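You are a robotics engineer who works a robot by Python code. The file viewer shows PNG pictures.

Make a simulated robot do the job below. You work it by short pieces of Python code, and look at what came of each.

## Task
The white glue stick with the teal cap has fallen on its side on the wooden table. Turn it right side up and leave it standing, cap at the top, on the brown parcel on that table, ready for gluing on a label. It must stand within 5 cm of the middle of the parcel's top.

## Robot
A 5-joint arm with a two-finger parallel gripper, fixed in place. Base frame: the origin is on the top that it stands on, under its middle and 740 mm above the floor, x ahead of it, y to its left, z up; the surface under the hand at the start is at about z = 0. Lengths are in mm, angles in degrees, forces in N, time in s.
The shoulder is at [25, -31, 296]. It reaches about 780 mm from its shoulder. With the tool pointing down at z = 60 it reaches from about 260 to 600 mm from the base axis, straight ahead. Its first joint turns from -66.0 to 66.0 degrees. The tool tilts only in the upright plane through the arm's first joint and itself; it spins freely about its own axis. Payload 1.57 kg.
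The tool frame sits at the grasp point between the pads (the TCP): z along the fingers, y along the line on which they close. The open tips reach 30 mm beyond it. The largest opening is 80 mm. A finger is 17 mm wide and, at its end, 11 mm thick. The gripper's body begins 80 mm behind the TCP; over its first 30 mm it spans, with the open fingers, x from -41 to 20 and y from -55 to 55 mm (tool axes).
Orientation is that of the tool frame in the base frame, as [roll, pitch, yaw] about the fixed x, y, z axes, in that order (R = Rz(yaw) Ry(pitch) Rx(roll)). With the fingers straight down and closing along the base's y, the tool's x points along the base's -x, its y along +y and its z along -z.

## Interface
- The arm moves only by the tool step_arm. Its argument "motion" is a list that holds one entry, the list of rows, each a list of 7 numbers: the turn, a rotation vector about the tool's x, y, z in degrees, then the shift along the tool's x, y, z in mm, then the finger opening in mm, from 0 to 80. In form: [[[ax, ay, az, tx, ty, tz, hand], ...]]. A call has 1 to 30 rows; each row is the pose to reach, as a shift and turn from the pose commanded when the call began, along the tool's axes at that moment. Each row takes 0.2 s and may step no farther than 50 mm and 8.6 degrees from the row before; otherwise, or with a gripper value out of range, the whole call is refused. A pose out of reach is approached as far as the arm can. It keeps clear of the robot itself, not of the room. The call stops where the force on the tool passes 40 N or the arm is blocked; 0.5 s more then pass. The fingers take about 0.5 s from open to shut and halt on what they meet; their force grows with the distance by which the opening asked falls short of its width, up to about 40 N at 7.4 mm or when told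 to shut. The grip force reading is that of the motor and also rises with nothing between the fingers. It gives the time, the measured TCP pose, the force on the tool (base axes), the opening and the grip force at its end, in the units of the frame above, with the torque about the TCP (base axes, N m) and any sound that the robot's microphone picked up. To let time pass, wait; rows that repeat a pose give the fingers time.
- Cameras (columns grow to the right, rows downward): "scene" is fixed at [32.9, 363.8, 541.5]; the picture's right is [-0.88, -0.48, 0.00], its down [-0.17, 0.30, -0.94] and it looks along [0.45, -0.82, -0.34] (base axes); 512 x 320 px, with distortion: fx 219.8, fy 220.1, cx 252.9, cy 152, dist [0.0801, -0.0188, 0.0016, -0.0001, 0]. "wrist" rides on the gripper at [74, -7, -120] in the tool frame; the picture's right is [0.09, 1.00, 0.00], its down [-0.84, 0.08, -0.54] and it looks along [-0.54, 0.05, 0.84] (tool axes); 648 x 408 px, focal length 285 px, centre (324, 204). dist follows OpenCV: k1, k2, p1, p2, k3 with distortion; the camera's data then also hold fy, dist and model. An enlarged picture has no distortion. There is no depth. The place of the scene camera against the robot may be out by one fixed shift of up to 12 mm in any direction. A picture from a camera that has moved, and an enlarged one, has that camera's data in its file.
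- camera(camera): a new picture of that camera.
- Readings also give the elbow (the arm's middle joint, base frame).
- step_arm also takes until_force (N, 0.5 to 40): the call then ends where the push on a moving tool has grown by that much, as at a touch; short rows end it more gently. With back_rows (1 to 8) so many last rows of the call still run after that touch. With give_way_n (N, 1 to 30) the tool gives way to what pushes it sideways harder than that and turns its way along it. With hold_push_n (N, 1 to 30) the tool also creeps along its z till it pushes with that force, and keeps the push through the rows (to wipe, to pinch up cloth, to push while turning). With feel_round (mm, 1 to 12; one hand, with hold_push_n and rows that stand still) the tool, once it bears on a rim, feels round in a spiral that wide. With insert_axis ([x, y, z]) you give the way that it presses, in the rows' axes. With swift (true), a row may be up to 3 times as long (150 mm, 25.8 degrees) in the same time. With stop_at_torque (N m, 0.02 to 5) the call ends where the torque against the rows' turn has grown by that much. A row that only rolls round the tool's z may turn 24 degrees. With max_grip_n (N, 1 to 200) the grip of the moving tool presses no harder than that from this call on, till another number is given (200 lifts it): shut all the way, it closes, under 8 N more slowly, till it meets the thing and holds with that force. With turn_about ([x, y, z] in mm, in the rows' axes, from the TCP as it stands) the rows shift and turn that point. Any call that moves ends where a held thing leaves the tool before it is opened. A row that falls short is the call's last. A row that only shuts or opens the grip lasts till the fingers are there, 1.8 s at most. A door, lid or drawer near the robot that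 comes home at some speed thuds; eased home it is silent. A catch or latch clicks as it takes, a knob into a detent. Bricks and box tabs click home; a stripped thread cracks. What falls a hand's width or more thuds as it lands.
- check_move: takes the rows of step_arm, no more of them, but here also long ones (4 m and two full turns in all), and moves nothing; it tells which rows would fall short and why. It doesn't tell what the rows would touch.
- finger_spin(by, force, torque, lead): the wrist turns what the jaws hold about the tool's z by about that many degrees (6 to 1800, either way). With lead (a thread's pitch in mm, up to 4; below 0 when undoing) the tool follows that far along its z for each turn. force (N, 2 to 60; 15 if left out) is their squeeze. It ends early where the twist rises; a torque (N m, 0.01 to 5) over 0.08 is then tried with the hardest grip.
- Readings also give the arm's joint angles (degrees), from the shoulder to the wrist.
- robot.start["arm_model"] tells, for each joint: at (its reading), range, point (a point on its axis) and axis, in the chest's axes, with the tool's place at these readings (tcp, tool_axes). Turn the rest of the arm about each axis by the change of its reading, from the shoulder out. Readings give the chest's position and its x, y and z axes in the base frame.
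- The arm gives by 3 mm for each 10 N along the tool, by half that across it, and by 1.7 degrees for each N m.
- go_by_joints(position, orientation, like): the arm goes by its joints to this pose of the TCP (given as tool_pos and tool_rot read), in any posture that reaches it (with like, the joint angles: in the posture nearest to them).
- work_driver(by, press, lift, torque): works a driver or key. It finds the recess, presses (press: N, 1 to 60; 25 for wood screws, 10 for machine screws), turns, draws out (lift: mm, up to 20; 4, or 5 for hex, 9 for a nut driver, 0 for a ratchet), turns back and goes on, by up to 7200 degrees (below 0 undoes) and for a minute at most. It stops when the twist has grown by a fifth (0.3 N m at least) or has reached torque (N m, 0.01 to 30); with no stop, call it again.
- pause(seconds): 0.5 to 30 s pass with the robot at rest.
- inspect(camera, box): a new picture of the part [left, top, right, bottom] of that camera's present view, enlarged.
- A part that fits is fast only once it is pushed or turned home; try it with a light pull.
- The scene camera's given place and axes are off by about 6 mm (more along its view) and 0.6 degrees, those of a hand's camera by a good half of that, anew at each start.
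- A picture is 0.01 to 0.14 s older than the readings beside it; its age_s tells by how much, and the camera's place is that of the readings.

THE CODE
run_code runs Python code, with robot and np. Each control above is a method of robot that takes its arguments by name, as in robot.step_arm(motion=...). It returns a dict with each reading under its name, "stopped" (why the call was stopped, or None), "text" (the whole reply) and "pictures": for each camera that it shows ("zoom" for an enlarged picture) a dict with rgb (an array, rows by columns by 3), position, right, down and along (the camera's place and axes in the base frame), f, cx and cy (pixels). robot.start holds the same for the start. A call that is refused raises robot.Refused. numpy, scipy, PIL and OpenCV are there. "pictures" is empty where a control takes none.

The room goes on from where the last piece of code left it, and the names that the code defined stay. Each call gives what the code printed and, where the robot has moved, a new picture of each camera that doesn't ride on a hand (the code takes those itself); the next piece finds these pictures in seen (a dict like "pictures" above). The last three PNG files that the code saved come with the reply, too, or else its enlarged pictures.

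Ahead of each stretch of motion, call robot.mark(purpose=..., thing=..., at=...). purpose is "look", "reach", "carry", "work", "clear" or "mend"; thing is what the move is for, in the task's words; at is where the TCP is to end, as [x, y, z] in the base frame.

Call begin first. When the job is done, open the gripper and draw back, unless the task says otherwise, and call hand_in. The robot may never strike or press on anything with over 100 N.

Request:
begin()

```text
The code runs in /workdir/runs/start0.
clock: 0.0
tool_pos: [206.6, -260.1, 335.5]
tool_rot: [-180.0, 0.0, 180.0]
contact_force: [0.5, -0.6, -0.5]
moment: [-0.01, -0.02, -0.02]
gripper_width: 79.8
finger_force: 0.2
joint angles: [51.5, -7.9, 0.0, 102.9, 0.0, 84.9, -51.6]
elbow: [19.5, -21.4, 554.4]
chest position: [-0.2, 0.1, 296.2]
chest axes: [[1.0, 0.0004, 0.0], [-0.0004, 1.0, 0.0], [0.0, 0.0, 1.0]]
at 0 s; pictures: scene
```

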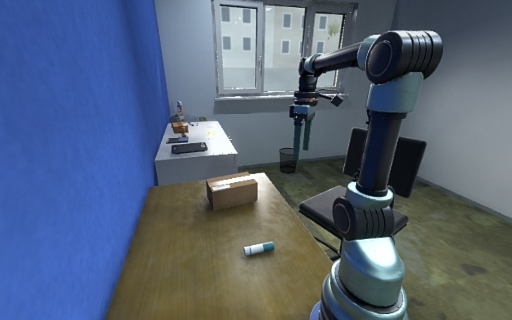

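```python
from PIL import Image
import json
print({k:v for k,v in robot.start.items() if k not in('pictures',)})
s=robot.start['pictures']['scene']; print({k:v for k,v in s.items() if k!='rgb'})
r=robot.camera(camera='wrist'); w0=r['pictures']['wrist']; print({k:v for k,v in w0.items() if k!='rgb'})
Image.fromarray(w0['rgb']).save('w0.png')
z1=robot.inspect(camera='scene',box=[225,225,295,270])['pictures']['zoom'];print({k:v for k,v in z1.items() if k!='rgb'})
Image.fromarray(z1['rgb']).save('z1.png')
z2=robot.inspect(camera='scene',box=[190,160,275,215])['pictures']['zoom'];print({k:v for k,v in z2.items() if k!='rgb'})
Image.fromarray(z2['rgb']).save('z2.png')
print(z1['rgb'].shape,z2['rgb'].shape)
```

```text
{'stopped': None, 'text': 'clock: 0.0\ntool_pos: [206.6, -260.1, 335.5]\ntool_rot: [-180.0, 0.0, 180.0]\ncontact_force: [0.5, -0.6, -0.5]\nmoment: [-0.01, -0.02, -0.02]\ngripper_width: 79.8\nfinger_force: 0.2\njoint angles: [51.5, -7.9, 0.0, 102.9, 0.0, 84.9, -51.6]\nelbow: [19.5, -21.4, 554.4]\nchest position: [-0.2, 0.1, 296.2]\nchest axes: [[1.0, 0.0004, 0.0], [-0.0004, 1.0, 0.0], [0.0, 0.0, 1.0]]', 'clock': 0.0, 'tool_pos': [206.6, -260.1, 335.5], 'tool_rot': [-180.0, 0.0, 180.0], 'contact_force': [0.5, -0.6, -0.5], 'moment': [-0.01, -0.02, -0.02], 'gripper_width': 79.8, 'finger_force': 0.2, 'joint angles': [51.5, -7.9, 0.0, 102.9, 0.0, 84.9, -51.6], 'elbow': [19.5, -21.4, 554.4], 'chest position': [-0.2, 0.1, 296.2], 'chest axes': [[1.0, 0.0004, 0.0], [-0.0004, 1.0, 0.0], [0.0, 0.0, 1.0]], 'arm_model': {'at': [51.54, -7.86, 0.0, 102.91, 0.0, 84.95, -51.56], 'range': [[-64.0, 64.0], [-84.0, 118.0], [0.0, 0.0], [2.0, 147.0], [0.0, 0.0], [-107.0, 124.0], [-172.0, 172.0]], 'point': [[0.0, 0.0, -106.0], [24.9, -31.3, 0.0], [18.3, -23.0, 76.6], [17.7, -22.2, 258.5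], [78.9, -99.4, 273.7], [206.3, -259.7, 255.6], [206.3, -259.7, 195.6]], 'axis': [[0.0, 0.0, -1.0], [0.783, 0.622, 0.0], [0.0, 0.0, 0.0], [0.783, 0.622, 0.0], [0.0, 0.0, 0.0], [0.783, 0.622, 0.0], [0.0001, -0.0001, -1.0]], 'slides': [False, False, False, False, False, False, False], 'tcp': [206.4, -259.8, 40.6], 'tool_axes': [[-1.0, -0.0004, -0.0001], [-0.0004, 1.0, -0.0001], [0.0001, -0.0001, -1.0]]}}
{'position': array([ 32.9, 363.8, 541.5]), 'right': array([-0.8752, -0.4837,  0.    ]), 'down': array([-0.1656,  0.2996, -0.9396]), 'along': array([ 0.4545, -0.8223, -0.3424]), 'f': 219.8, 'cx': 252.9, 'cy': 152.0, 'fy': 220.1, 'dist': array([ 0.0801, -0.0188,  0.0016, -0.0001,  0.    ]), 'model': 'radial', 'age_s': 0.053}
{'position': array([ 133.9, -267.7,  457.2]), 'right': array([-9.250e-02,  9.957e-01, -4.000e-04]), 'down': array([0.8363, 0.0779, 0.5427]), 'along': array([ 0.5405,  0.0498, -0.8399]), 'f': 285.1, 'cx': 324.0, 'cy': 204.0, 'age_s': 0.043}
{'position': array([ 32.9, 363.8, 541.5]), 'right': array([-0.8752, -0.4837,  0.    ]), 'down': array([-0.1656,  0.2996, -0.9396]), 'along': array([ 0.4545, -0.8223, -0.3424]), 'f': 1626.3, 'cx': 204.1, 'cy': -532.3, 'age_s': 0.053}
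{'position': array([ 32.9, 363.8, 541.5]), 'right': array([-0.8752, -0.4837,  0.    ]), 'down': array([-0.1656,  0.2996, -0.9396]), 'along': array([ 0.4545, -0.8223, -0.3424]), 'f': 1291.4, 'cx': 374.5, 'cy': -46.7, 'age_s': 0.053}
(320, 512, 3) (320, 512, 3)
at 0 s; pictures: w0.png, z1.png, z2.png
```

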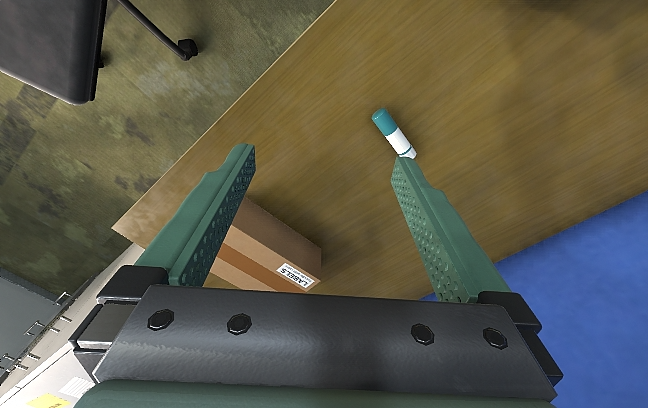

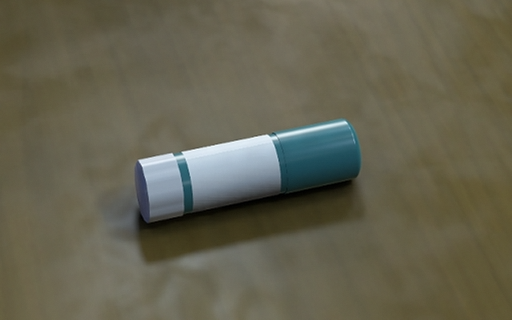

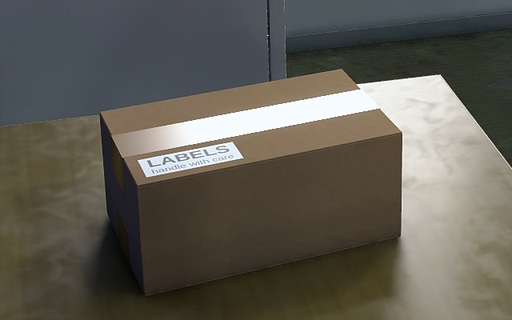

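```python
def ray(p,u,v):
    d=p['right']*(u-p['cx'])/p['f']+p['down']*(v-p['cy'])/p.get('fy',p['f'])+p['along']
    return np.array(p['position'],float),d/np.linalg.norm(d)
def onz(p,u,v,z):
    o,d=ray(p,u,v); return o+d*(z-o[2])/d[2]
def tri(*rays):
    A=np.zeros((3,3));b=np.zeros(3)
    for o,d in rays:
        M=np.eye(3)-np.outer(d,d);A+=M;b+=M@o
    x=np.linalg.solve(A,b)
    return x,[np.linalg.norm(np.cross(x-o,d)) for o,d in rays]
def proj(p,X):
    d=np.array(X,float)-p['position'];z=d@p['along']
    return np.array([p['cx']+p['f']*(d@p['right'])/z,p['cy']+p.get('fy',p['f'])*(d@p['down'])/z])
np.set_printoptions(precision=1,suppress=True)
print('stick',onz(z1,142,191,12),onz(z1,353,148,12))
for q in [(146,295),(400,237),(108,214)]: print('bot',onz(z2,*q,0))
for h in (60,70,80):
    print(h,[onz(z2,*q,h) for q in [(136,185),(402,132),(343,68),(100,112)]])
z3=robot.inspect(camera='wrist',box=[350,95,440,170])['pictures']['zoom'];print({k:v for k,v in z3.items() if k!='rgb'})
Image.fromarray(z3['rgb']).save('z3.png')
z4=robot.inspect(camera='wrist',box=[190,180,350,300])['pictures']['zoom'];print({k:v for k,v in z4.items() if k!='rgb'})
Image.fromarray(z4['rgb']).save('z4.png')
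```

```text
stick [ 321.4 -103.2   12. ] [ 252.6 -169.9   12. ]
bot [ 551.1 -238.6    0. ]
bot [ 428.4 -392.     0. ]
bot [ 645.2 -309.9    0. ]
60 [array([ 585.5, -276.2,   60. ]), array([ 453.8, -442.6,   60. ]), array([ 554.3, -522.5,   60. ]), array([ 685.1, -354.1,   60. ])]
70 [array([ 574. , -262.9,   70. ]), array([ 445. , -425.8,   70. ]), array([ 543.5, -504.1,   70. ]), array([ 671.5, -339.2,   70. ])]
80 [array([ 562.5, -249.6,   80. ]), array([ 436.3, -409.1,   80. ]), array([ 532.6, -485.7,   80. ]), array([ 658. , -324.3,   80. ])]
{'position': array([ 133.9, -267.7,  457.2]), 'right': array([-0.1,  1. , -0. ]), 'down': array([0.8, 0.1, 0.5]), 'along': array([ 0.5,  0. , -0.8]), 'f': 1550.9, 'cx': -62.2, 'cy': 593.0, 'age_s': 0.043}
{'position': array([ 133.9, -267.7,  457.2]), 'right': array([-0.1,  1. , -0. ]), 'down': array([0.8, 0.1, 0.5]), 'along': array([ 0.5,  0. , -0.8]), 'f': 969.3, 'cx': 507.6, 'cy': 81.6, 'age_s': 0.043}
at 0 s; pictures: z3.png, z4.png
```

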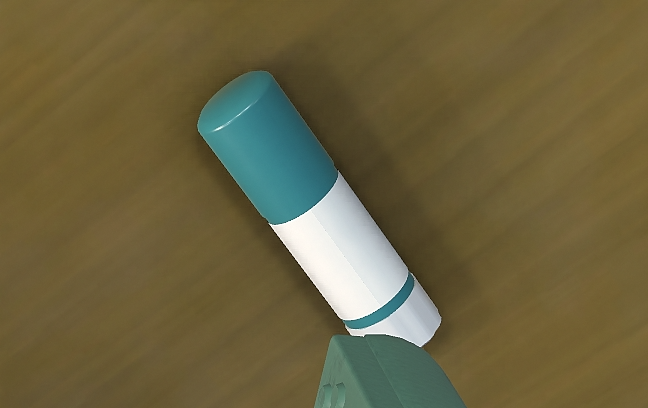

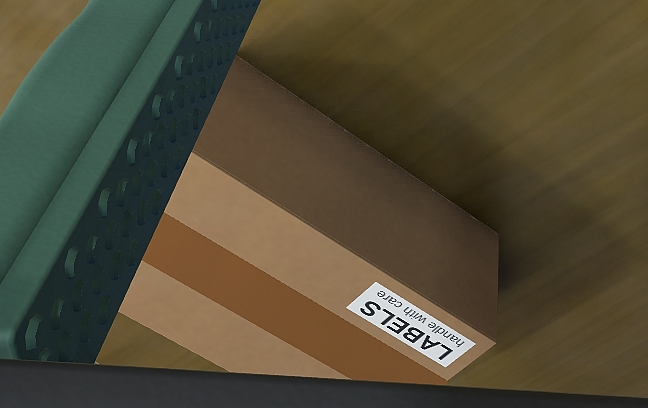

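```python
print('cap end',tri(ray(z1,353,148),ray(z3,235,102)))
print('cap seam',tri(ray(z1,274,164),ray(z3,304,195)))
print('bottom',tri(ray(z1,142,191),ray(z3,408,333)))
for z in (12,14): print([onz(z3,*q,z) for q in [(235,102),(304,195),(408,333),(270,224),(339,170)]])
print('corner top',tri(ray(z2,136,185),ray(z4,495,343)))
print('corner bot',tri(ray(z2,146,295),ray(z4,499,235)))
print('label',tri(ray(z2,146,177),ray(z4,475,343)),tri(ray(z2,244,158),ray(z4,376,282)),tri(ray(z2,233,142),ray(z4,346,309)),tri(ray(z2,138,161),ray(z4,446,367)))
for h in (85,90,95):
    c=np.array([onz(z2,*q,h) for q in [(136,185),(402,132),(343,68),(100,112)]]);print(h,c,c.mean(0))
```

```text
cap end (array([ 250.7, -171.7,    9.8]), [np.float64(2.6250676546789458), np.float64(2.625067654678947)])
cap seam (array([ 276.3, -146. ,    9.8]), [np.float64(3.3472418852823114), np.float64(3.347241885282228)])
bottom (array([ 317.5, -103.9,   10. ]), [np.float64(4.457333346173699), np.float64(4.457333346173861)])
[array([ 247.4, -172.7,   12. ]), array([ 272.1, -147.3,   12. ]), array([ 311.9, -105.8,   12. ]), array([ 281.7, -155.4,   12. ]), array([ 263.9, -138.8,   12. ])]
[array([ 246.9, -173.1,   14. ]), array([ 271.5, -147.8,   14. ]), array([ 311.1, -106.5,   14. ]), array([ 281. , -155.9,   14. ]), array([ 263.3, -139.4,   14. ])]
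corner top (array([ 548.7, -236.5,   87.2]), [np.float64(3.6705806321083045), np.float64(3.6705806321083077)])
corner bot (array([ 545.7, -235.2,    1. ]), [np.float64(3.161784771665911), np.float64(3.1617847716658773)])
label (array([ 548.9, -247.6,   87.9]), [np.float64(3.5950649030891886), np.float64(3.5950649030892414)]) (array([ 505.5, -302.9,   88.4]), [np.float64(2.6323198187466907), np.float64(2.632319818746698)]) (array([ 526.2, -318.5,   88.7]), [np.float64(2.285026421899051), np.float64(2.285026421899147)]) (array([ 568.3, -262.5,   88.4]), [np.float64(2.9601428860448915), np.float64(2.960142886044912)])
85 [[ 556.8 -243.    85. ]
 [ 431.9 -400.7   85. ]
 [ 527.2 -476.5   85. ]
 [ 651.2 -316.8   85. ]] [ 541.8 -359.3   85. ]
90 [[ 551.1 -236.4   90. ]
 [ 427.6 -392.3   90. ]
 [ 521.8 -467.3   90. ]
 [ 644.5 -309.4   90. ]] [ 536.2 -351.3   90. ]
95 [[ 545.3 -229.7   95. ]
 [ 423.2 -383.9   95. ]
 [ 516.4 -458.1   95. ]
 [ 637.7 -301.9   95. ]] [ 530.6 -343.4   95. ]
at 0 s; pictures: none, as the robot has not moved
```

```python
z5=robot.inspect(camera='scene',box=[260,50,380,170])['pictures']['zoom'];print({k:v for k,v in z5.items() if k!='rgb'})
Image.fromarray(z5['rgb']).resize((1024,640),Image.LANCZOS).save('z5.png')
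print(proj(z5,[133.9,-267.7,457.2])*2,proj(z5,[206.6,-260.1,335.5])*2,proj(z5,[206.6,-220.1,305.5])*2,proj(z5,[206.6,-300.1,305.5])*2)
z6=robot.inspect(camera='wrist',box=[180,120,480,310])['pictures']['zoom']
Image.fromarray(z6['rgb']).save('z6.png')
print([proj(z6,[206.6+dx,-260.1+dy,305.5]) for dx in(-8.5,8.5) for dy in (-40,40)])
```

```text
{'position': array([ 32.9, 363.8, 541.5]), 'right': array([-0.9, -0.5,  0. ]), 'down': array([-0.2,  0.3, -0.9]), 'along': array([ 0.5, -0.8, -0.3]), 'f': 593.6, 'cx': 78.8, 'cy': 271.3, 'age_s': 0.053}
[591.4 289.4] [426.  502.9] [399.6 576.1] [442.1 532.6]
[array([165.6,  61.5]), array([465.6,  87.6]), array([167.8, 119.3]), array([451.9, 142.6])]
at 0 s; pictures: z5.png, z6.png
```

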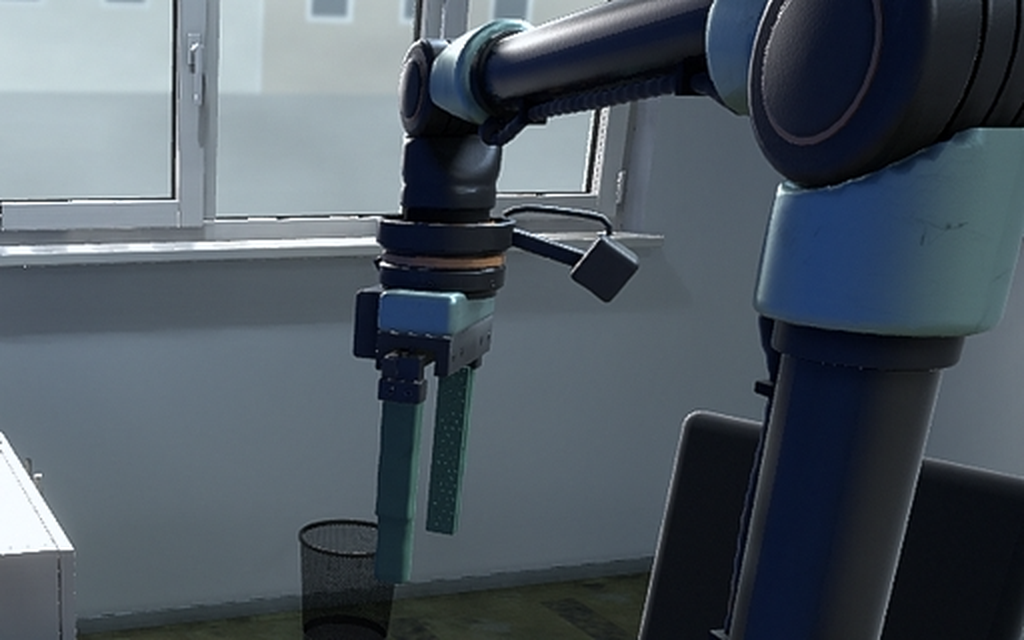

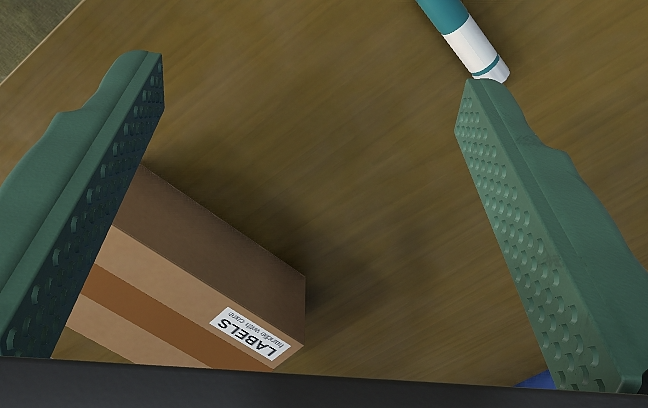

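```python
from scipy.spatial.transform import Rotation as Ro
def Rm(rpy): return Ro.from_euler('xyz',rpy,degrees=True).as_matrix()
def Rdown(az):
    a=np.radians(az);x=np.array([np.cos(a),np.sin(a),0]);z=np.array([0,0,-1.]);return np.c_[x,np.cross(z,x),z]
cmd={'p':np.array(robot.start['tool_pos']),'R':Rm(robot.start['tool_rot'])}
def rows(poses,base=None):
    b=base or cmd
    return [[*map(float,Ro.from_matrix(b['R'].T@R).as_rotvec(degrees=True)),*map(float,b['R'].T@(p-b['p'])),float(h)] for p,R,h in poses]
def steps(poses,base=None):
    b=base or cmd;P=[(b['p'],b['R'],0)]+list(poses)
    return max(np.linalg.norm(P[i+1][0]-P[i][0]) for i in range(len(P)-1)),max(np.degrees(Ro.from_matrix(P[i][1].T@P[i+1][1]).magnitude()) for i in range(len(P)-1))
def go(poses,**k):
    r=robot.step_arm(motion=[rows(poses)],**k)
    if r['stopped']: cmd['p']=np.array(r['tool_pos']);cmd['R']=Rm(r['tool_rot'])
    else: cmd['p']=poses[-1][0].copy();cmd['R']=poses[-1][1].copy()
    print(r['text']);return r
def trap(n,a=0.2):
    t=np.arange(1,n+1)/n;v=1/(1-a)
    return np.where(t<a,v*t*t/(2*a),np.where(t>1-a,1-v*(1-t)**2/(2*a),v*(t-a/2)))
hov=np.array([282.,-138.,95.])
p0=cmd['p'].copy()
poses=[(p0+(hov-p0)*np.array([s,s,s**1.5]),Rdown(180-134.5*s),80-25*s) for s in trap(20,0.18)]
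print(steps(poses))
c=robot.check_move(motion=[rows(poses)]);print(c['text'])
# check also the level placing pose
def Rarm(az,tilt,j7):
    return Ro.from_euler('z',az,degrees=True).as_matrix()@Ro.from_euler('y',-tilt,degrees=True).as_matrix()@Rdown(180)@Ro.from_euler('z',j7,degrees=True).as_matrix()
def pol(az,r,z): return np.array([r*np.cos(np.radians(az)),r*np.sin(np.radians(az)),z])
test=poses[3::4]+[(np.array([282,-138,33.]),Rdown(45.5),55)]+[(pol(-26-7.3*s,314+(620-314)*s,100+70*s),Rarm(-26-7.3*s,90*s,108.5*(1-s)),55) for s in np.linspace(0,1,10)]+[(pol(-33.3,620,132),Rarm(-33.3,90,0),55)]
print(robot.check_move(motion=[rows(test)])['text']);print(Rarm(-33.3,90,0))
```

```text
(np.float64(21.925500023622146), np.float64(8.20121951219514))
every row is in reach
every row is in reach
[[-0.   0.5  0.8]
 [ 0.   0.8 -0.5]
 [-1.   0.  -0. ]]
at 0 s; pictures: scene
```

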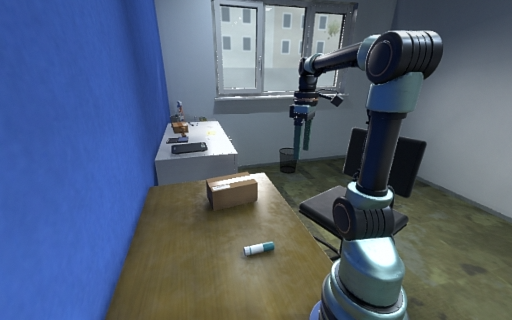

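```python
robot.mark(purpose='reach',thing='white glue stick with the teal cap',at=[282,-138,33])
r=go(poses)
w1=robot.camera(camera='wrist')['pictures']['wrist'];Image.fromarray(w1['rgb']).save('w1.png')
c=proj(w1,[282,-138,12]);print(c)
z7=robot.inspect(camera='wrist',box=[int(c[0]-110),int(c[1]-90),int(c[0]+110),int(c[1]+70)])['pictures']['zoom'];Image.fromarray(z7['rgb']).save('z7.png')
```

```text
clock: 4.7
tool_pos: [282.3, -137.8, 96.2]
tool_rot: [-179.8, 0.1, 45.8]
contact_force: [0.4, -0.5, -0.1]
moment: [0.01, 0.0, 0.01]
gripper_width: 53.9
finger_force: 0.0
joint angles: [26.0, 12.2, 0.0, 132.0, 0.0, 36.0, 108.3]
elbow: [106.6, -51.1, 543.1]
joints allow a turn about the tool's z of: [60.0, -280.0]
chest position: [-0.2, 0.1, 296.2]
chest axes: [[1.0, 0.0, 0.0], [0.0, 1.0, 0.0], [0.0, 0.0, 1.0]]
[325.1 138.7]
at 5 s; pictures: scene, w1.png, z7.png
```

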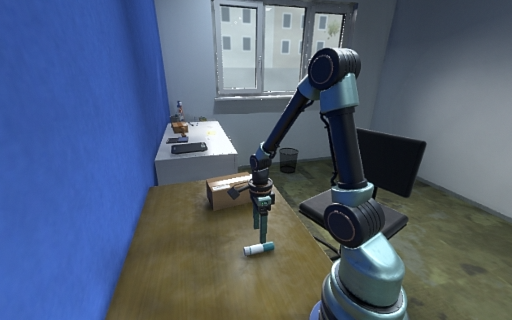

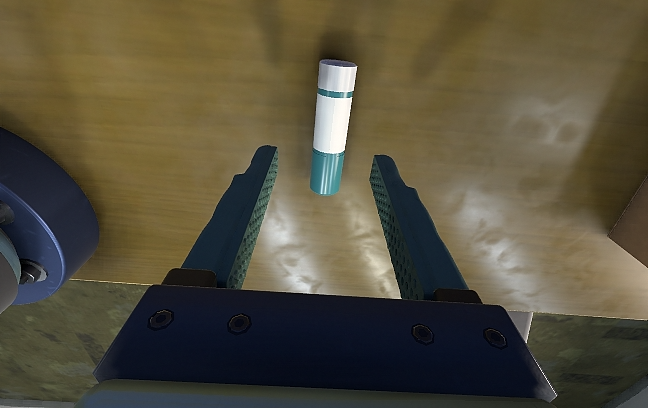

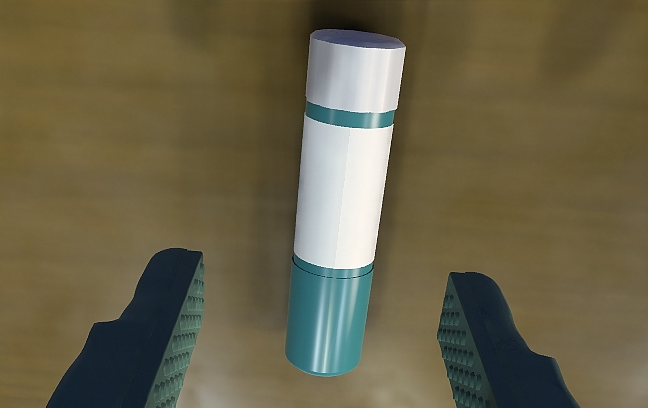

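```python
np.set_printoptions(precision=2,suppress=True)
P=np.array(r['tool_pos']);R=Rm(r['tool_rot'])
for n,a,b in [('bot',(310,35),(406,44)),('seam',(294,254),(375,261)),('top',(286,352),(362,360))]:
    A=onz(z7,*a,12.5);B=onz(z7,*b,12.5);print(n,(A+B)/2,np.linalg.norm(A-B),R.T@((A+B)/2-P))
print(tri(ray(z7,358,39),ray(z3,408,333)),tri(ray(z7,324,356),ray(z3,235,102)),tri(ray(z7,334.5,257.5),ray(z3,304.5,197)))
# finger tips
for q in [(203,252),(204,300),(449,273),(438,325)]:
    print(R.T@(onz(z7,*q,P[2]-30)-P))
print('parcel corner',onz(w1,609,236,0))
```

```text
bot [ 320.61 -103.95   12.5 ] 24.560404209060916 [51.12  4.15 83.6 ]
seam [ 279.43 -146.1    12.5 ] 24.2637541132611 [-7.81  4.02 83.7 ]
top [ 255.83 -170.33   12.5 ] 24.740446406966566 [-41.63   4.    83.76]
(array([ 318.3 , -103.42,    0.86]), [np.float64(2.569404143886543), np.float64(2.5694041438866595)]) (array([ 251.15, -172.48,    3.94]), [np.float64(2.2519620028129665), np.float64(2.2519620028129896)]) (array([ 276.24, -146.74,    5.78]), [np.float64(2.151160063915084), np.float64(2.1511600639151793)])
[ 12.1  -27.74  30.08]
[  0.56 -27.5   30.1 ]
[12.16 26.82 29.89]
[-0.84 26.66 29.91]
parcel corner [ 432.24 -391.24    0.  ]
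at 5 s; pictures: none, as the robot has not moved
```

```python
g=P+R@np.array([2.5,4.3,0]);g[2]=32.5;g[:2]-=[0.2,0.1];print(g)
robot.mark(purpose='reach',thing='white glue stick with the teal cap',at=g.tolist())
p0=cmd['p'].copy()
poses=[(p0+(g-p0)*np.array([min(1,1.6*s),min(1,1.6*s),s]),Rdown(45.5),55) for s in trap(7,0.35)]
r=go(poses)
w2=robot.camera(camera='wrist')['pictures']['wrist'];Image.fromarray(w2['rgb']).save('w2.png')
if not r['stopped'] and np.linalg.norm(r['contact_force'])<3:
    r=go([(g,Rdown(45.5),0)],max_grip_n=20)
    z8=robot.inspect(camera='wrist',box=[215,60,435,240])['pictures']['zoom'];Image.fromarray(z8['rgb']).save('z8.png')
    z9=robot.inspect(camera='scene',box=[220,220,300,270])['pictures']['zoom'];Image.fromarray(z9['rgb']).save('z9.png')
```

```text
[ 286.93 -139.11   32.5 ]
clock: 6.4
tool_pos: [287.6, -138.3, 34.1]
tool_rot: [-179.7, 0.1, 45.8]
contact_force: [0.2, -0.9, 0.0]
moment: [-0.01, -0.02, -0.01]
gripper_width: 53.9
finger_force: 0.0
joint angles: [25.7, 26.5, 0.0, 129.7, 0.0, 24.1, 108.6]
elbow: [160.2, -76.6, 515.4]
joints allow a turn about the tool's z of: [60.0, -280.0]
chest position: [-0.2, 0.1, 296.2]
chest axes: [[1.0, 0.0, 0.0], [0.0, 1.0, 0.0], [0.0, 0.0, 1.0]]
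clock: 8.2
tool_pos: [287.5, -138.2, 34.1]
tool_rot: [-179.7, 0.1, 45.8]
contact_force: [-0.5, 0.7, -0.6]
mean force: [-0.19, -0.12, 0.06]
moment: [0.03, -0.02, 0.02]
gripper_width: 23.8
finger_force: 19.6
joint angles: [25.7, 26.5, 0.0, 129.7, 0.0, 24.0, 108.6]
elbow: [160.2, -76.6, 515.4]
joints allow a turn about the tool's z of: [60.0, -280.0]
chest position: [-0.2, 0.1, 296.2]
chest axes: [[1.0, 0.0, 0.0], [0.0, 1.0, 0.0], [0.0, 0.0, 1.0]]
at 8 s; pictures: scene, w2.png, z8.png, z9.png
```

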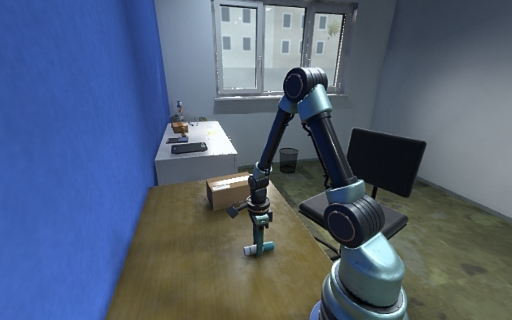

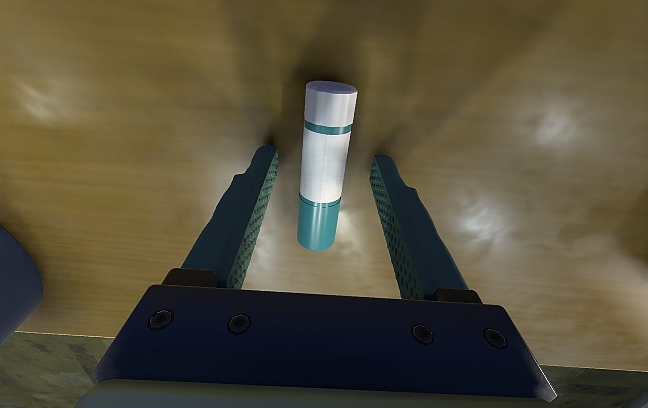

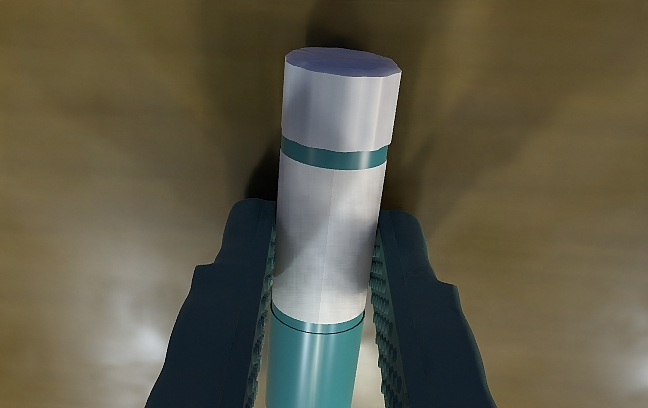

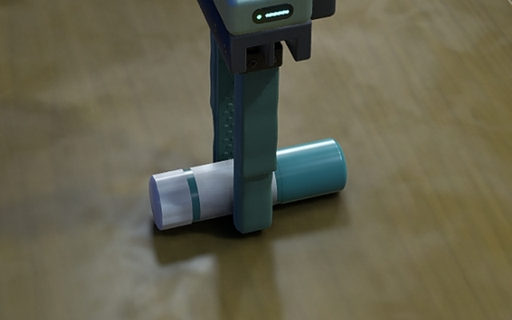

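```python
az0=np.degrees(np.arctan2(g[1],g[0]));r0=np.hypot(g[0],g[1]);j0=180+az0-45.5
azP=np.degrees(np.arctan2(-351,536));rP=np.hypot(536,351)-21.8
print(az0,r0,j0,azP,rP,np.abs(Rarm(az0,0,j0)-Rdown(45.5)).max())
def trapf(t,a=0.2):
    t=np.clip(t,0,1);v=1/(1-a)
    return np.where(t<a,v*t*t/(2*a),np.where(t>1-a,1-v*(1-t)**2/(2*a),v*(t-a/2)))
from scipy.interpolate import PchipInterpolator
N=24;poses=[]
zf=PchipInterpolator([-1,0,1,3,8,15,19,24,25],[32.5,32.5,40,72,130,175,180,158,158])
for i in range(1,N+1):
    s=float(trapf((i-2)/(N-2),0.2))
    az=az0+(azP-az0)*s;th=90*s
    rr=r0+(rP-215-r0)*s+215*np.sin(np.radians(th))
    poses.append((pol(az,rr,float(zf(i))),Rarm(az,th,j0*(1-s)),0))
print(steps(poses))
import itertools
def box(x,y,z): return np.array(list(itertools.product(np.linspace(*x,5),np.linspace(*y,5),np.linspace(*z,5))))
parts={'stick':box((-48,46),(-13,13),(9,35)),'cam':box((55,105),(-25,12),(-155,-108)),'body':box((-41,20),(-55,55),(-130,-80))}
pc=np.array([536,-351,44.]);u=np.array([94,-74,0.]);u/=np.linalg.norm(u);Rp=np.c_[u,np.cross([0,0,1],u),[0,0,1]]
for p,Rr,h in poses:
    o=[]
    for n,b in parts.items():
        W=p+b@Rr.T;d=np.linalg.norm(np.maximum(np.abs((W-pc)@Rp)-[60,100,44],0),axis=1).min();o.append(f'{n} z{W[:,2].min():.0f} d{d:.0f}')
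    w=p-215*Rr[:,2]
    print(p.round(),'wrist',round(np.hypot(*w[:2])),round(w[2]),o)
print(robot.check_move(motion=[rows(poses)])['text'])
```

```text
-25.864756088443368 318.86775278537095 108.63524391155664 -33.21881416559215 618.9003980020616 3.3306690738754696e-16
(np.float64(25.649475687598382), np.float64(7.930931213256108))
[ 287. -139.   40.] wrist 319 255 ['stick z5 d249', 'cam z148 d251', 'body z120 d212']
[ 287. -139.   55.] wrist 319 270 ['stick z20 d249', 'cam z163 d255', 'body z135 d215']
[ 289. -141.   72.] wrist 319 287 ['stick z37 d246', 'cam z180 d260', 'body z151 d218']
[ 296. -145.   85.] wrist 321 300 ['stick z49 d239', 'cam z193 d265', 'body z163 d218']
[ 308. -152.   98.] wrist 324 312 ['stick z61 d226', 'cam z205 d268', 'body z172 d216']
[ 324. -162.  110.] wrist 328 322 ['stick z73 d201', 'cam z214 d267', 'body z179 d209']
[ 343. -175.  121.] wrist 332 329 ['stick z83 d171', 'cam z220 d265', 'body z184 d202']
[ 363. -188.  130.] wrist 337 333 ['stick z91 d142', 'cam z221 d261', 'body z187 d197']
[ 381. -202.  138.] wrist 342 334 ['stick z98 d115', 'cam z218 d255', 'body z187 d195']
[ 399. -215.  147.] wrist 347 334 ['stick z103 d94', 'cam z213 d249', 'body z187 d195']
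[ 416. -228.  154.] wrist 352 331 ['stick z109 d81', 'cam z206 d241', 'body z187 d195']
[ 432. -241.  162.] wrist 357 327 ['stick z113 d75', 'cam z197 d231', 'body z186 d190']
[ 447. -253.  167.] wrist 361 320 ['stick z116 d70', 'cam z186 d220', 'body z184 d179']
[ 460. -265.  172.] wrist 366 310 ['stick z119 d60', 'cam z173 d206', 'body z182 d168']
[ 472. -277.  175.] wrist 371 298 ['stick z120 d47', 'cam z159 d188', 'body z178 d155']
[ 483. -288.  177.] wrist 376 283 ['stick z121 d36', 'cam z144 d170', 'body z174 d139']
[ 493. -299.  178.] wrist 381 268 ['stick z122 d34', 'cam z129 d152', 'body z171 d124']
[ 501. -309.  180.] wrist 386 251 ['stick z123 d35', 'cam z115 d133', 'body z168 d111']
[ 507. -318.  180.] wrist 390 233 ['stick z125 d37', 'cam z102 d114', 'body z165 d100']
[ 512. -326.  178.] wrist 395 212 ['stick z125 d37', 'cam z89 d96', 'body z161 d90']
[ 515. -332.  172.] wrist 399 192 ['stick z122 d34', 'cam z75 d82', 'body z154 d79']
[ 517. -336.  166.] wrist 402 174 ['stick z118 d30', 'cam z64 d73', 'body z146 d71']
[ 518. -338.  160.] wrist 403 162 ['stick z114 d26', 'cam z56 d69', 'body z140 d64']
[ 518. -339.  158.] wrist 404 158 ['stick z112 d24', 'cam z53 d67', 'body z138 d62']
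every row is in reach
at 8 s; pictures: scene
```

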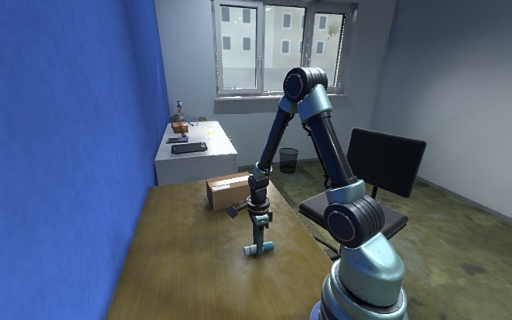

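```python
robot.mark(purpose='carry',thing='white glue stick with the teal cap, to the brown parcel',at=pol(azP,rP,133).tolist())
r=go(poses)
w3=robot.camera(camera='wrist')['pictures']['wrist'];Image.fromarray(w3['rgb']).save('w3.png')
z10=robot.inspect(camera='wrist',box=[215,60,435,240])['pictures']['zoom'];Image.fromarray(z10['rgb']).save('z10.png')
z11=robot.inspect(camera='scene',box=[190,145,285,210])['pictures']['zoom'];Image.fromarray(z11['rgb']).resize((1024,640),Image.LANCZOS).save('z11.png')
```

```text
clock: 10.6
tool_pos: [375.6, -198.7, 136.5]
tool_rot: [156.9, 4.0, 71.1]
contact_force: [0.0, -0.3, -0.7]
moment: [0.0, 0.0, 0.02]
gripper_width: 0.1
finger_force: 30.0
joint angles: [27.8, 12.5, 0.0, 125.3, 0.0, 18.8, 80.2]
elbow: [104.5, -54.9, 539.4]
joints allow a turn about the tool's z of: [90.0, -250.0]
chest position: [-0.2, 0.1, 296.2]
chest axes: [[1.0, 0.0, 0.0], [0.0, 1.0, 0.0], [0.0, 0.0, 1.0]]
stopped in row 9: the held thing left the tool; the commanded pose is now the measured one
at 11 s; pictures: scene, w3.png, z10.png, z11.png
```

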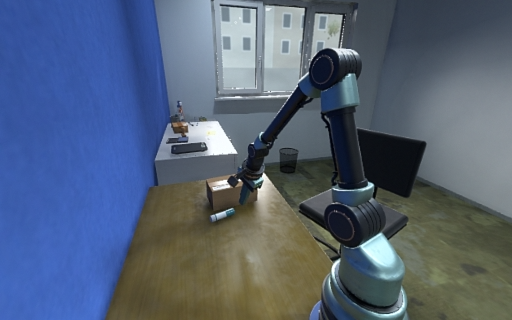

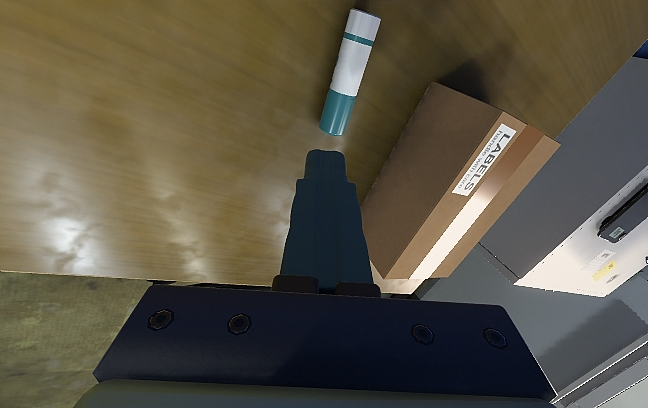

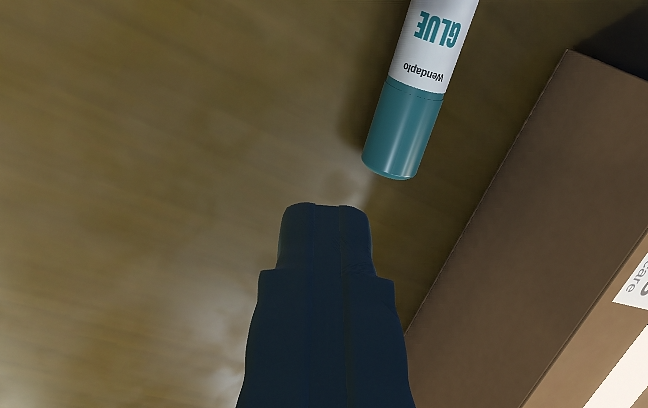

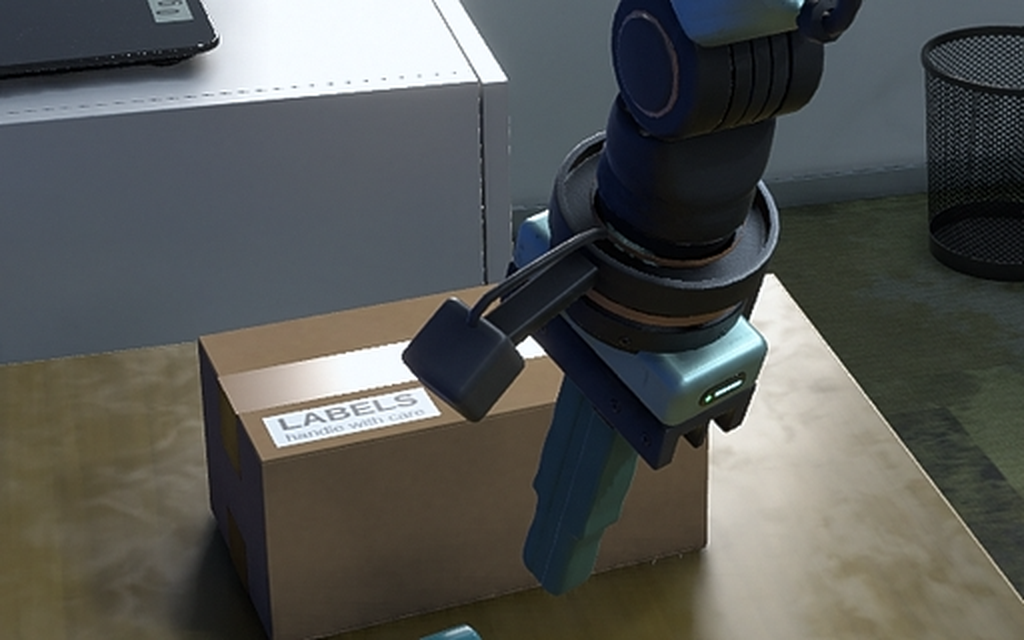

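```python
w4=robot.camera(camera='wrist');print(w4['text']);w4=w4['pictures']['wrist'];Image.fromarray(w4['rgb']).save('w4.png')
z12=robot.inspect(camera='wrist',box=[260,0,460,160])['pictures']['zoom'];Image.fromarray(z12['rgb']).save('z12.png')
z13=robot.inspect(camera='scene',box=[190,180,275,235])['pictures']['zoom'];Image.fromarray(z13['rgb']).resize((1024,640),Image.LANCZOS).save('z13.png')
```

```text
taken
at 12 s; pictures: w4.png, z12.png, z13.png
```

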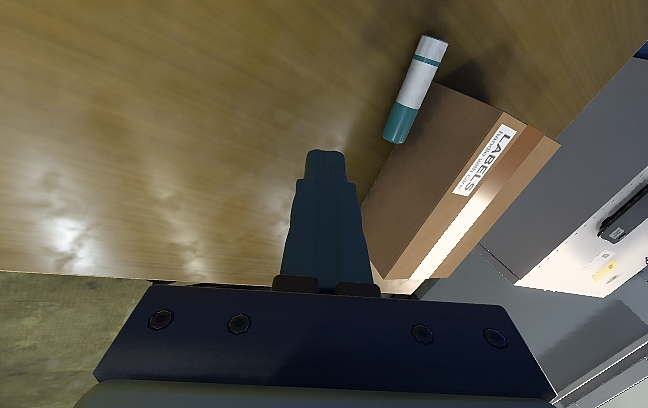

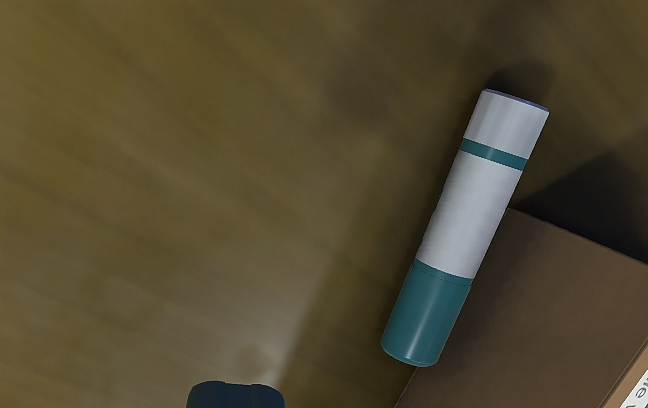

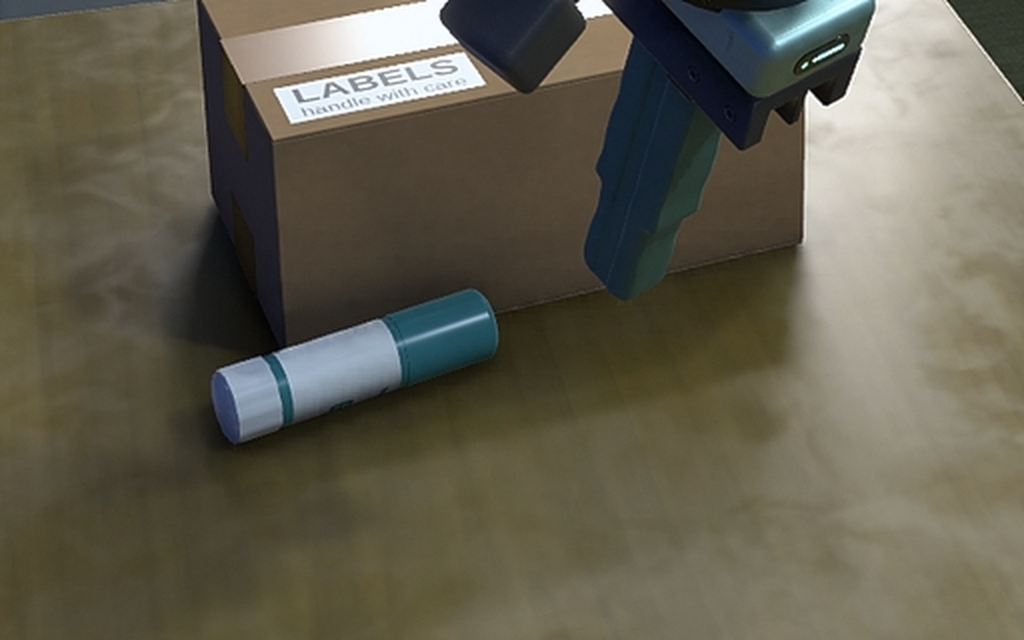

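```python
z14=robot.inspect(camera='wrist',box=[260,0,460,160])['pictures']['zoom'];Image.fromarray(z14['rgb']).save('z14.png')
z15=robot.inspect(camera='scene',box=[190,180,275,235])['pictures']['zoom'];Image.fromarray(z15['rgb']).resize((1024,640),Image.LANCZOS).save('z15.png')
z16=robot.inspect(camera='wrist',box=[330,20,590,300])['pictures']['zoom'];Image.fromarray(z16['rgb']).resize((1296,816),Image.LANCZOS).save('z16.png')
for n,a,b in [('bot',(483,90),(549,111)),('seam',(415,259),(473,280)),('top',(380,342),(437,363))]:
    A=onz(z12,*a,12.3);B=onz(z12,*b,12.3);print(n,(A+B)/2,np.linalg.norm(A-B))
print('parcel',onz(z12,509,207,0),onz(z12,394,407,0))
print('scene',onz(z13,225/2,406/2,12.3),onz(z13,486/2,323/2,12.3),onz(z13,284/2,345/2,0),onz(z13,802/2,242/2,0))
```

```text
bot [ 539.61 -190.68   12.3 ] 32.06318714103749
seam [ 511.21 -242.84   12.3 ] 32.254826832796184
top [ 494.53 -273.38   12.3 ] 34.08276260864612
parcel [ 549.71 -234.11    0.  ] [ 493.55 -307.57    0.  ]
scene [ 542.22 -193.67   12.3 ] [ 492.95 -275.9    12.3 ] [ 558.89 -244.77    0.  ] [ 428.72 -393.03    0.  ]
at 12 s; pictures: z14.png, z15.png, z16.png
```

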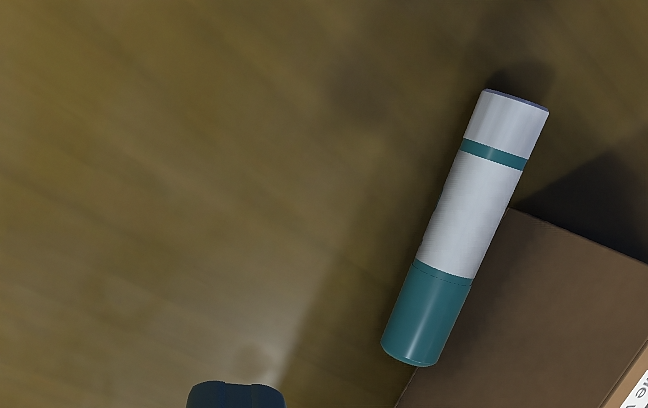

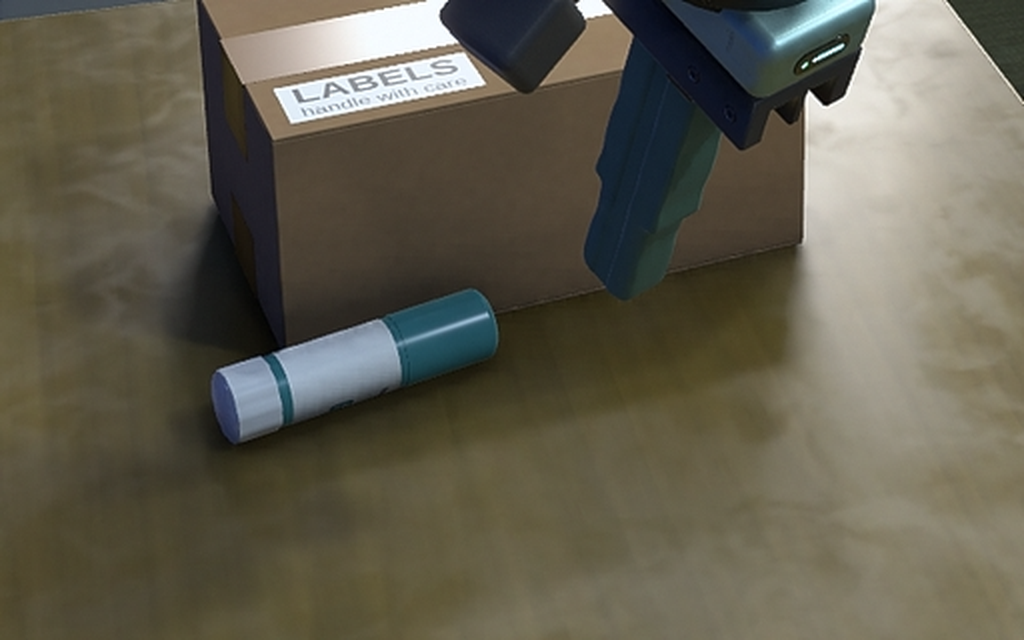

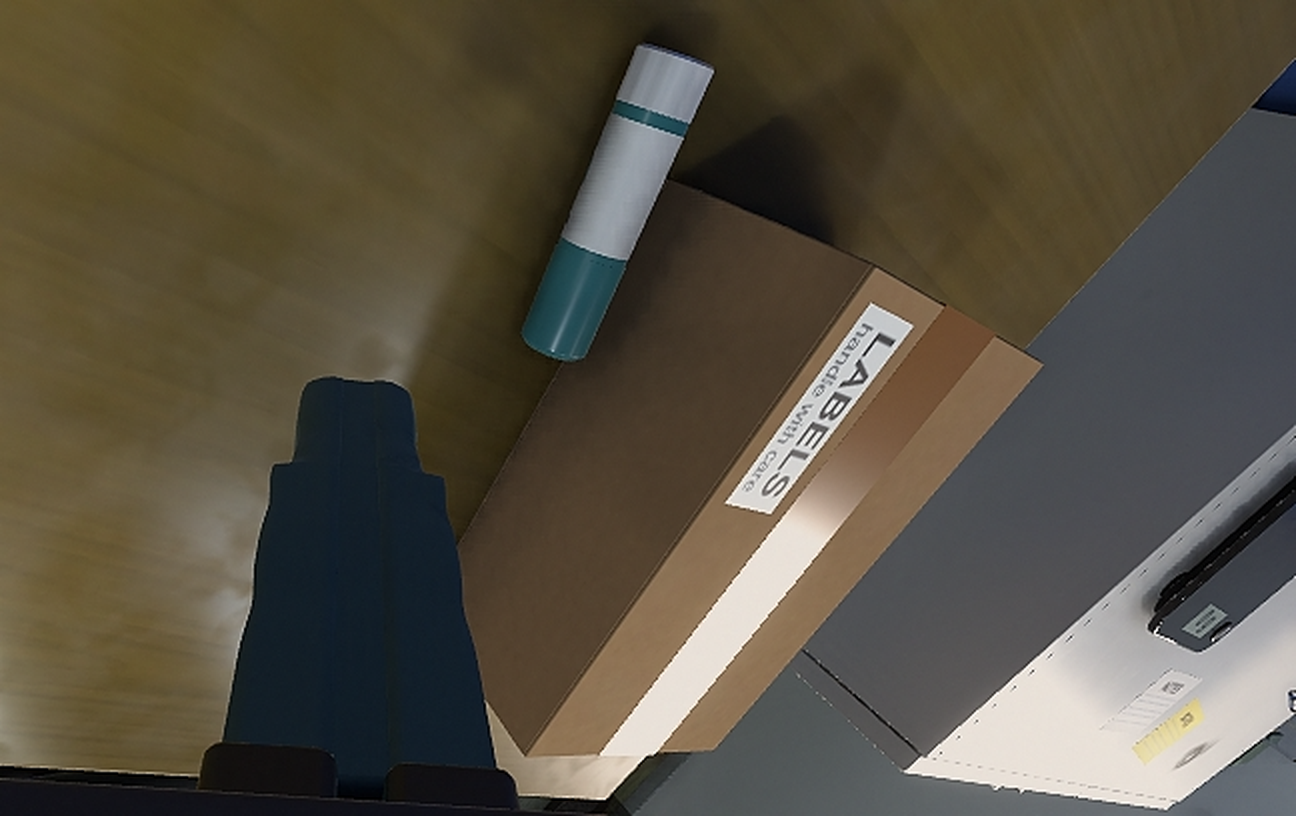

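```python
from PIL import ImageDraw
Pn=np.array(r['tool_pos']);Rn=Rm(r['tool_rot'])
def isect(a,b,c,d):
    l=np.cross(np.cross([*a,1],[*b,1]),np.cross([*c,1],[*d,1]));return l[:2]/l[2]
cb=isect((560,362),(458,543),(668,180),(872,264));print(cb,onz(z16,*(cb/2),0),onz(z16,458/2,543/2,0))
for h in (86,88,90): print(h,[onz(z16,q[0]/2,q[1]/2,h) for q in [(873,264),(1043,364),(716,749),(527,755)]])
# finger profile (closed), front face at tool x=8.5
def ontoolx(p,u,v,x,P,R):
    o,d=ray(p,u,v);o=R.T@(o-P);d=R.T@d;return o+d*(x-o[0])/d[0]
for a,b in [((300,385),(410,392)),((293,460),(416,468)),((272,465),(445,476)),((258,540),(460,556)),((240,650),(478,665)),((223,742),(497,765))]:
    print(ontoolx(z16,a[0]/2,a[1]/2,10,Pn,Rn),ontoolx(z16,b[0]/2,b[1]/2,10,Pn,Rn))
# camera housing overlay
def overlay(z,w,name,crop):
    im=Image.fromarray(z['rgb']).resize((2048,1280),Image.LANCZOS);D=ImageDraw.Draw(im)
    C={k:w['position']+w['right']*k[0]*12.5+w['down']*k[1]*12.5+w['along']*(-25*k[2]) for k in itertools.product((-1,1),(-1,1),(0,1))}
    for a in C:
        for b in C:
            if sum(x!=y for x,y in zip(a,b))==1: D.line([*(proj(z,C[a])*4),*(proj(z,C[b])*4)],fill='red')
    im.crop(crop).save(name);return C
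overlay(z5,w0,'o1.png',(650,300,1400,1200));C=overlay(z11,w3,'o2.png',(700,300,1650,1250))
print(np.array([Rn.T@(v-Pn) for v in C.values()]))
im=Image.fromarray(z9['rgb']).resize((1536,960),Image.LANCZOS);D=ImageDraw.Draw(im)
Pg=np.array([287.5,-138.2,34.1]);Rg=Rm([-179.7,0.1,45.8])
def dl(pts,col): D.line([tuple(proj(z9,Pg+Rg@np.array(q))*3) for q in pts],fill=col)
for x in (45,-48): dl([(x,12.3*np.cos(t),21.8+12.3*np.sin(t)) for t in np.linspace(0,6.3,40)],'yellow')
dl([(8.5,-12,30),(8.5,-23,30),(-8.5,-23,30),(-8.5,-12,30),(8.5,-12,30),(8.5,-12,-50)],'red')
im.crop((350,200,1150,800)).save('o3.png')
```

```text
[663.59 178.18] [ 547.76 -233.45   -0.  ] [ 451.83 -361.79    0.  ]
86 [array([ 550.71, -234.65,   86.  ]), array([ 649.12, -308.76,   86.  ]), array([ 530.04, -469.89,   86.  ]), array([ 432.18, -395.13,   86.  ])]
88 [array([ 548.13, -232.97,   88.  ]), array([ 645.26, -306.12,   88.  ]), array([ 527.73, -465.16,   88.  ]), array([ 431.14, -391.37,   88.  ])]
90 [array([ 545.55, -231.28,   90.  ]), array([ 641.41, -303.48,   90.  ]), array([ 525.42, -460.44,   90.  ]), array([ 430.09, -387.61,   90.  ])]
[ 10.   -10.78  31.7 ] [10.   11.08 32.98]
[ 10.   -10.24  -0.07] [10.   10.19  0.67]
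[ 10.  -13.5  -2.4] [10.   14.87 -1.32]
[ 10.   -13.63 -24.74] [ 10.    14.77 -24.85]
[ 10.   -13.47 -48.09] [ 10.    14.38 -47.77]
[ 10.   -13.57 -62.3 ] [ 10.    14.38 -62.99]
[[  83.1   -19.74 -115.02]
 [  96.54  -20.97 -136.06]
 [  62.14  -17.82 -128.51]
 [  75.58  -19.05 -149.55]
 [  85.37    5.16 -115.01]
 [  98.81    3.93 -136.06]
 [  64.42    7.07 -128.5 ]
 [  77.85    5.85 -149.55]]
at 12 s; pictures: o1.png, o2.png, o3.png
```

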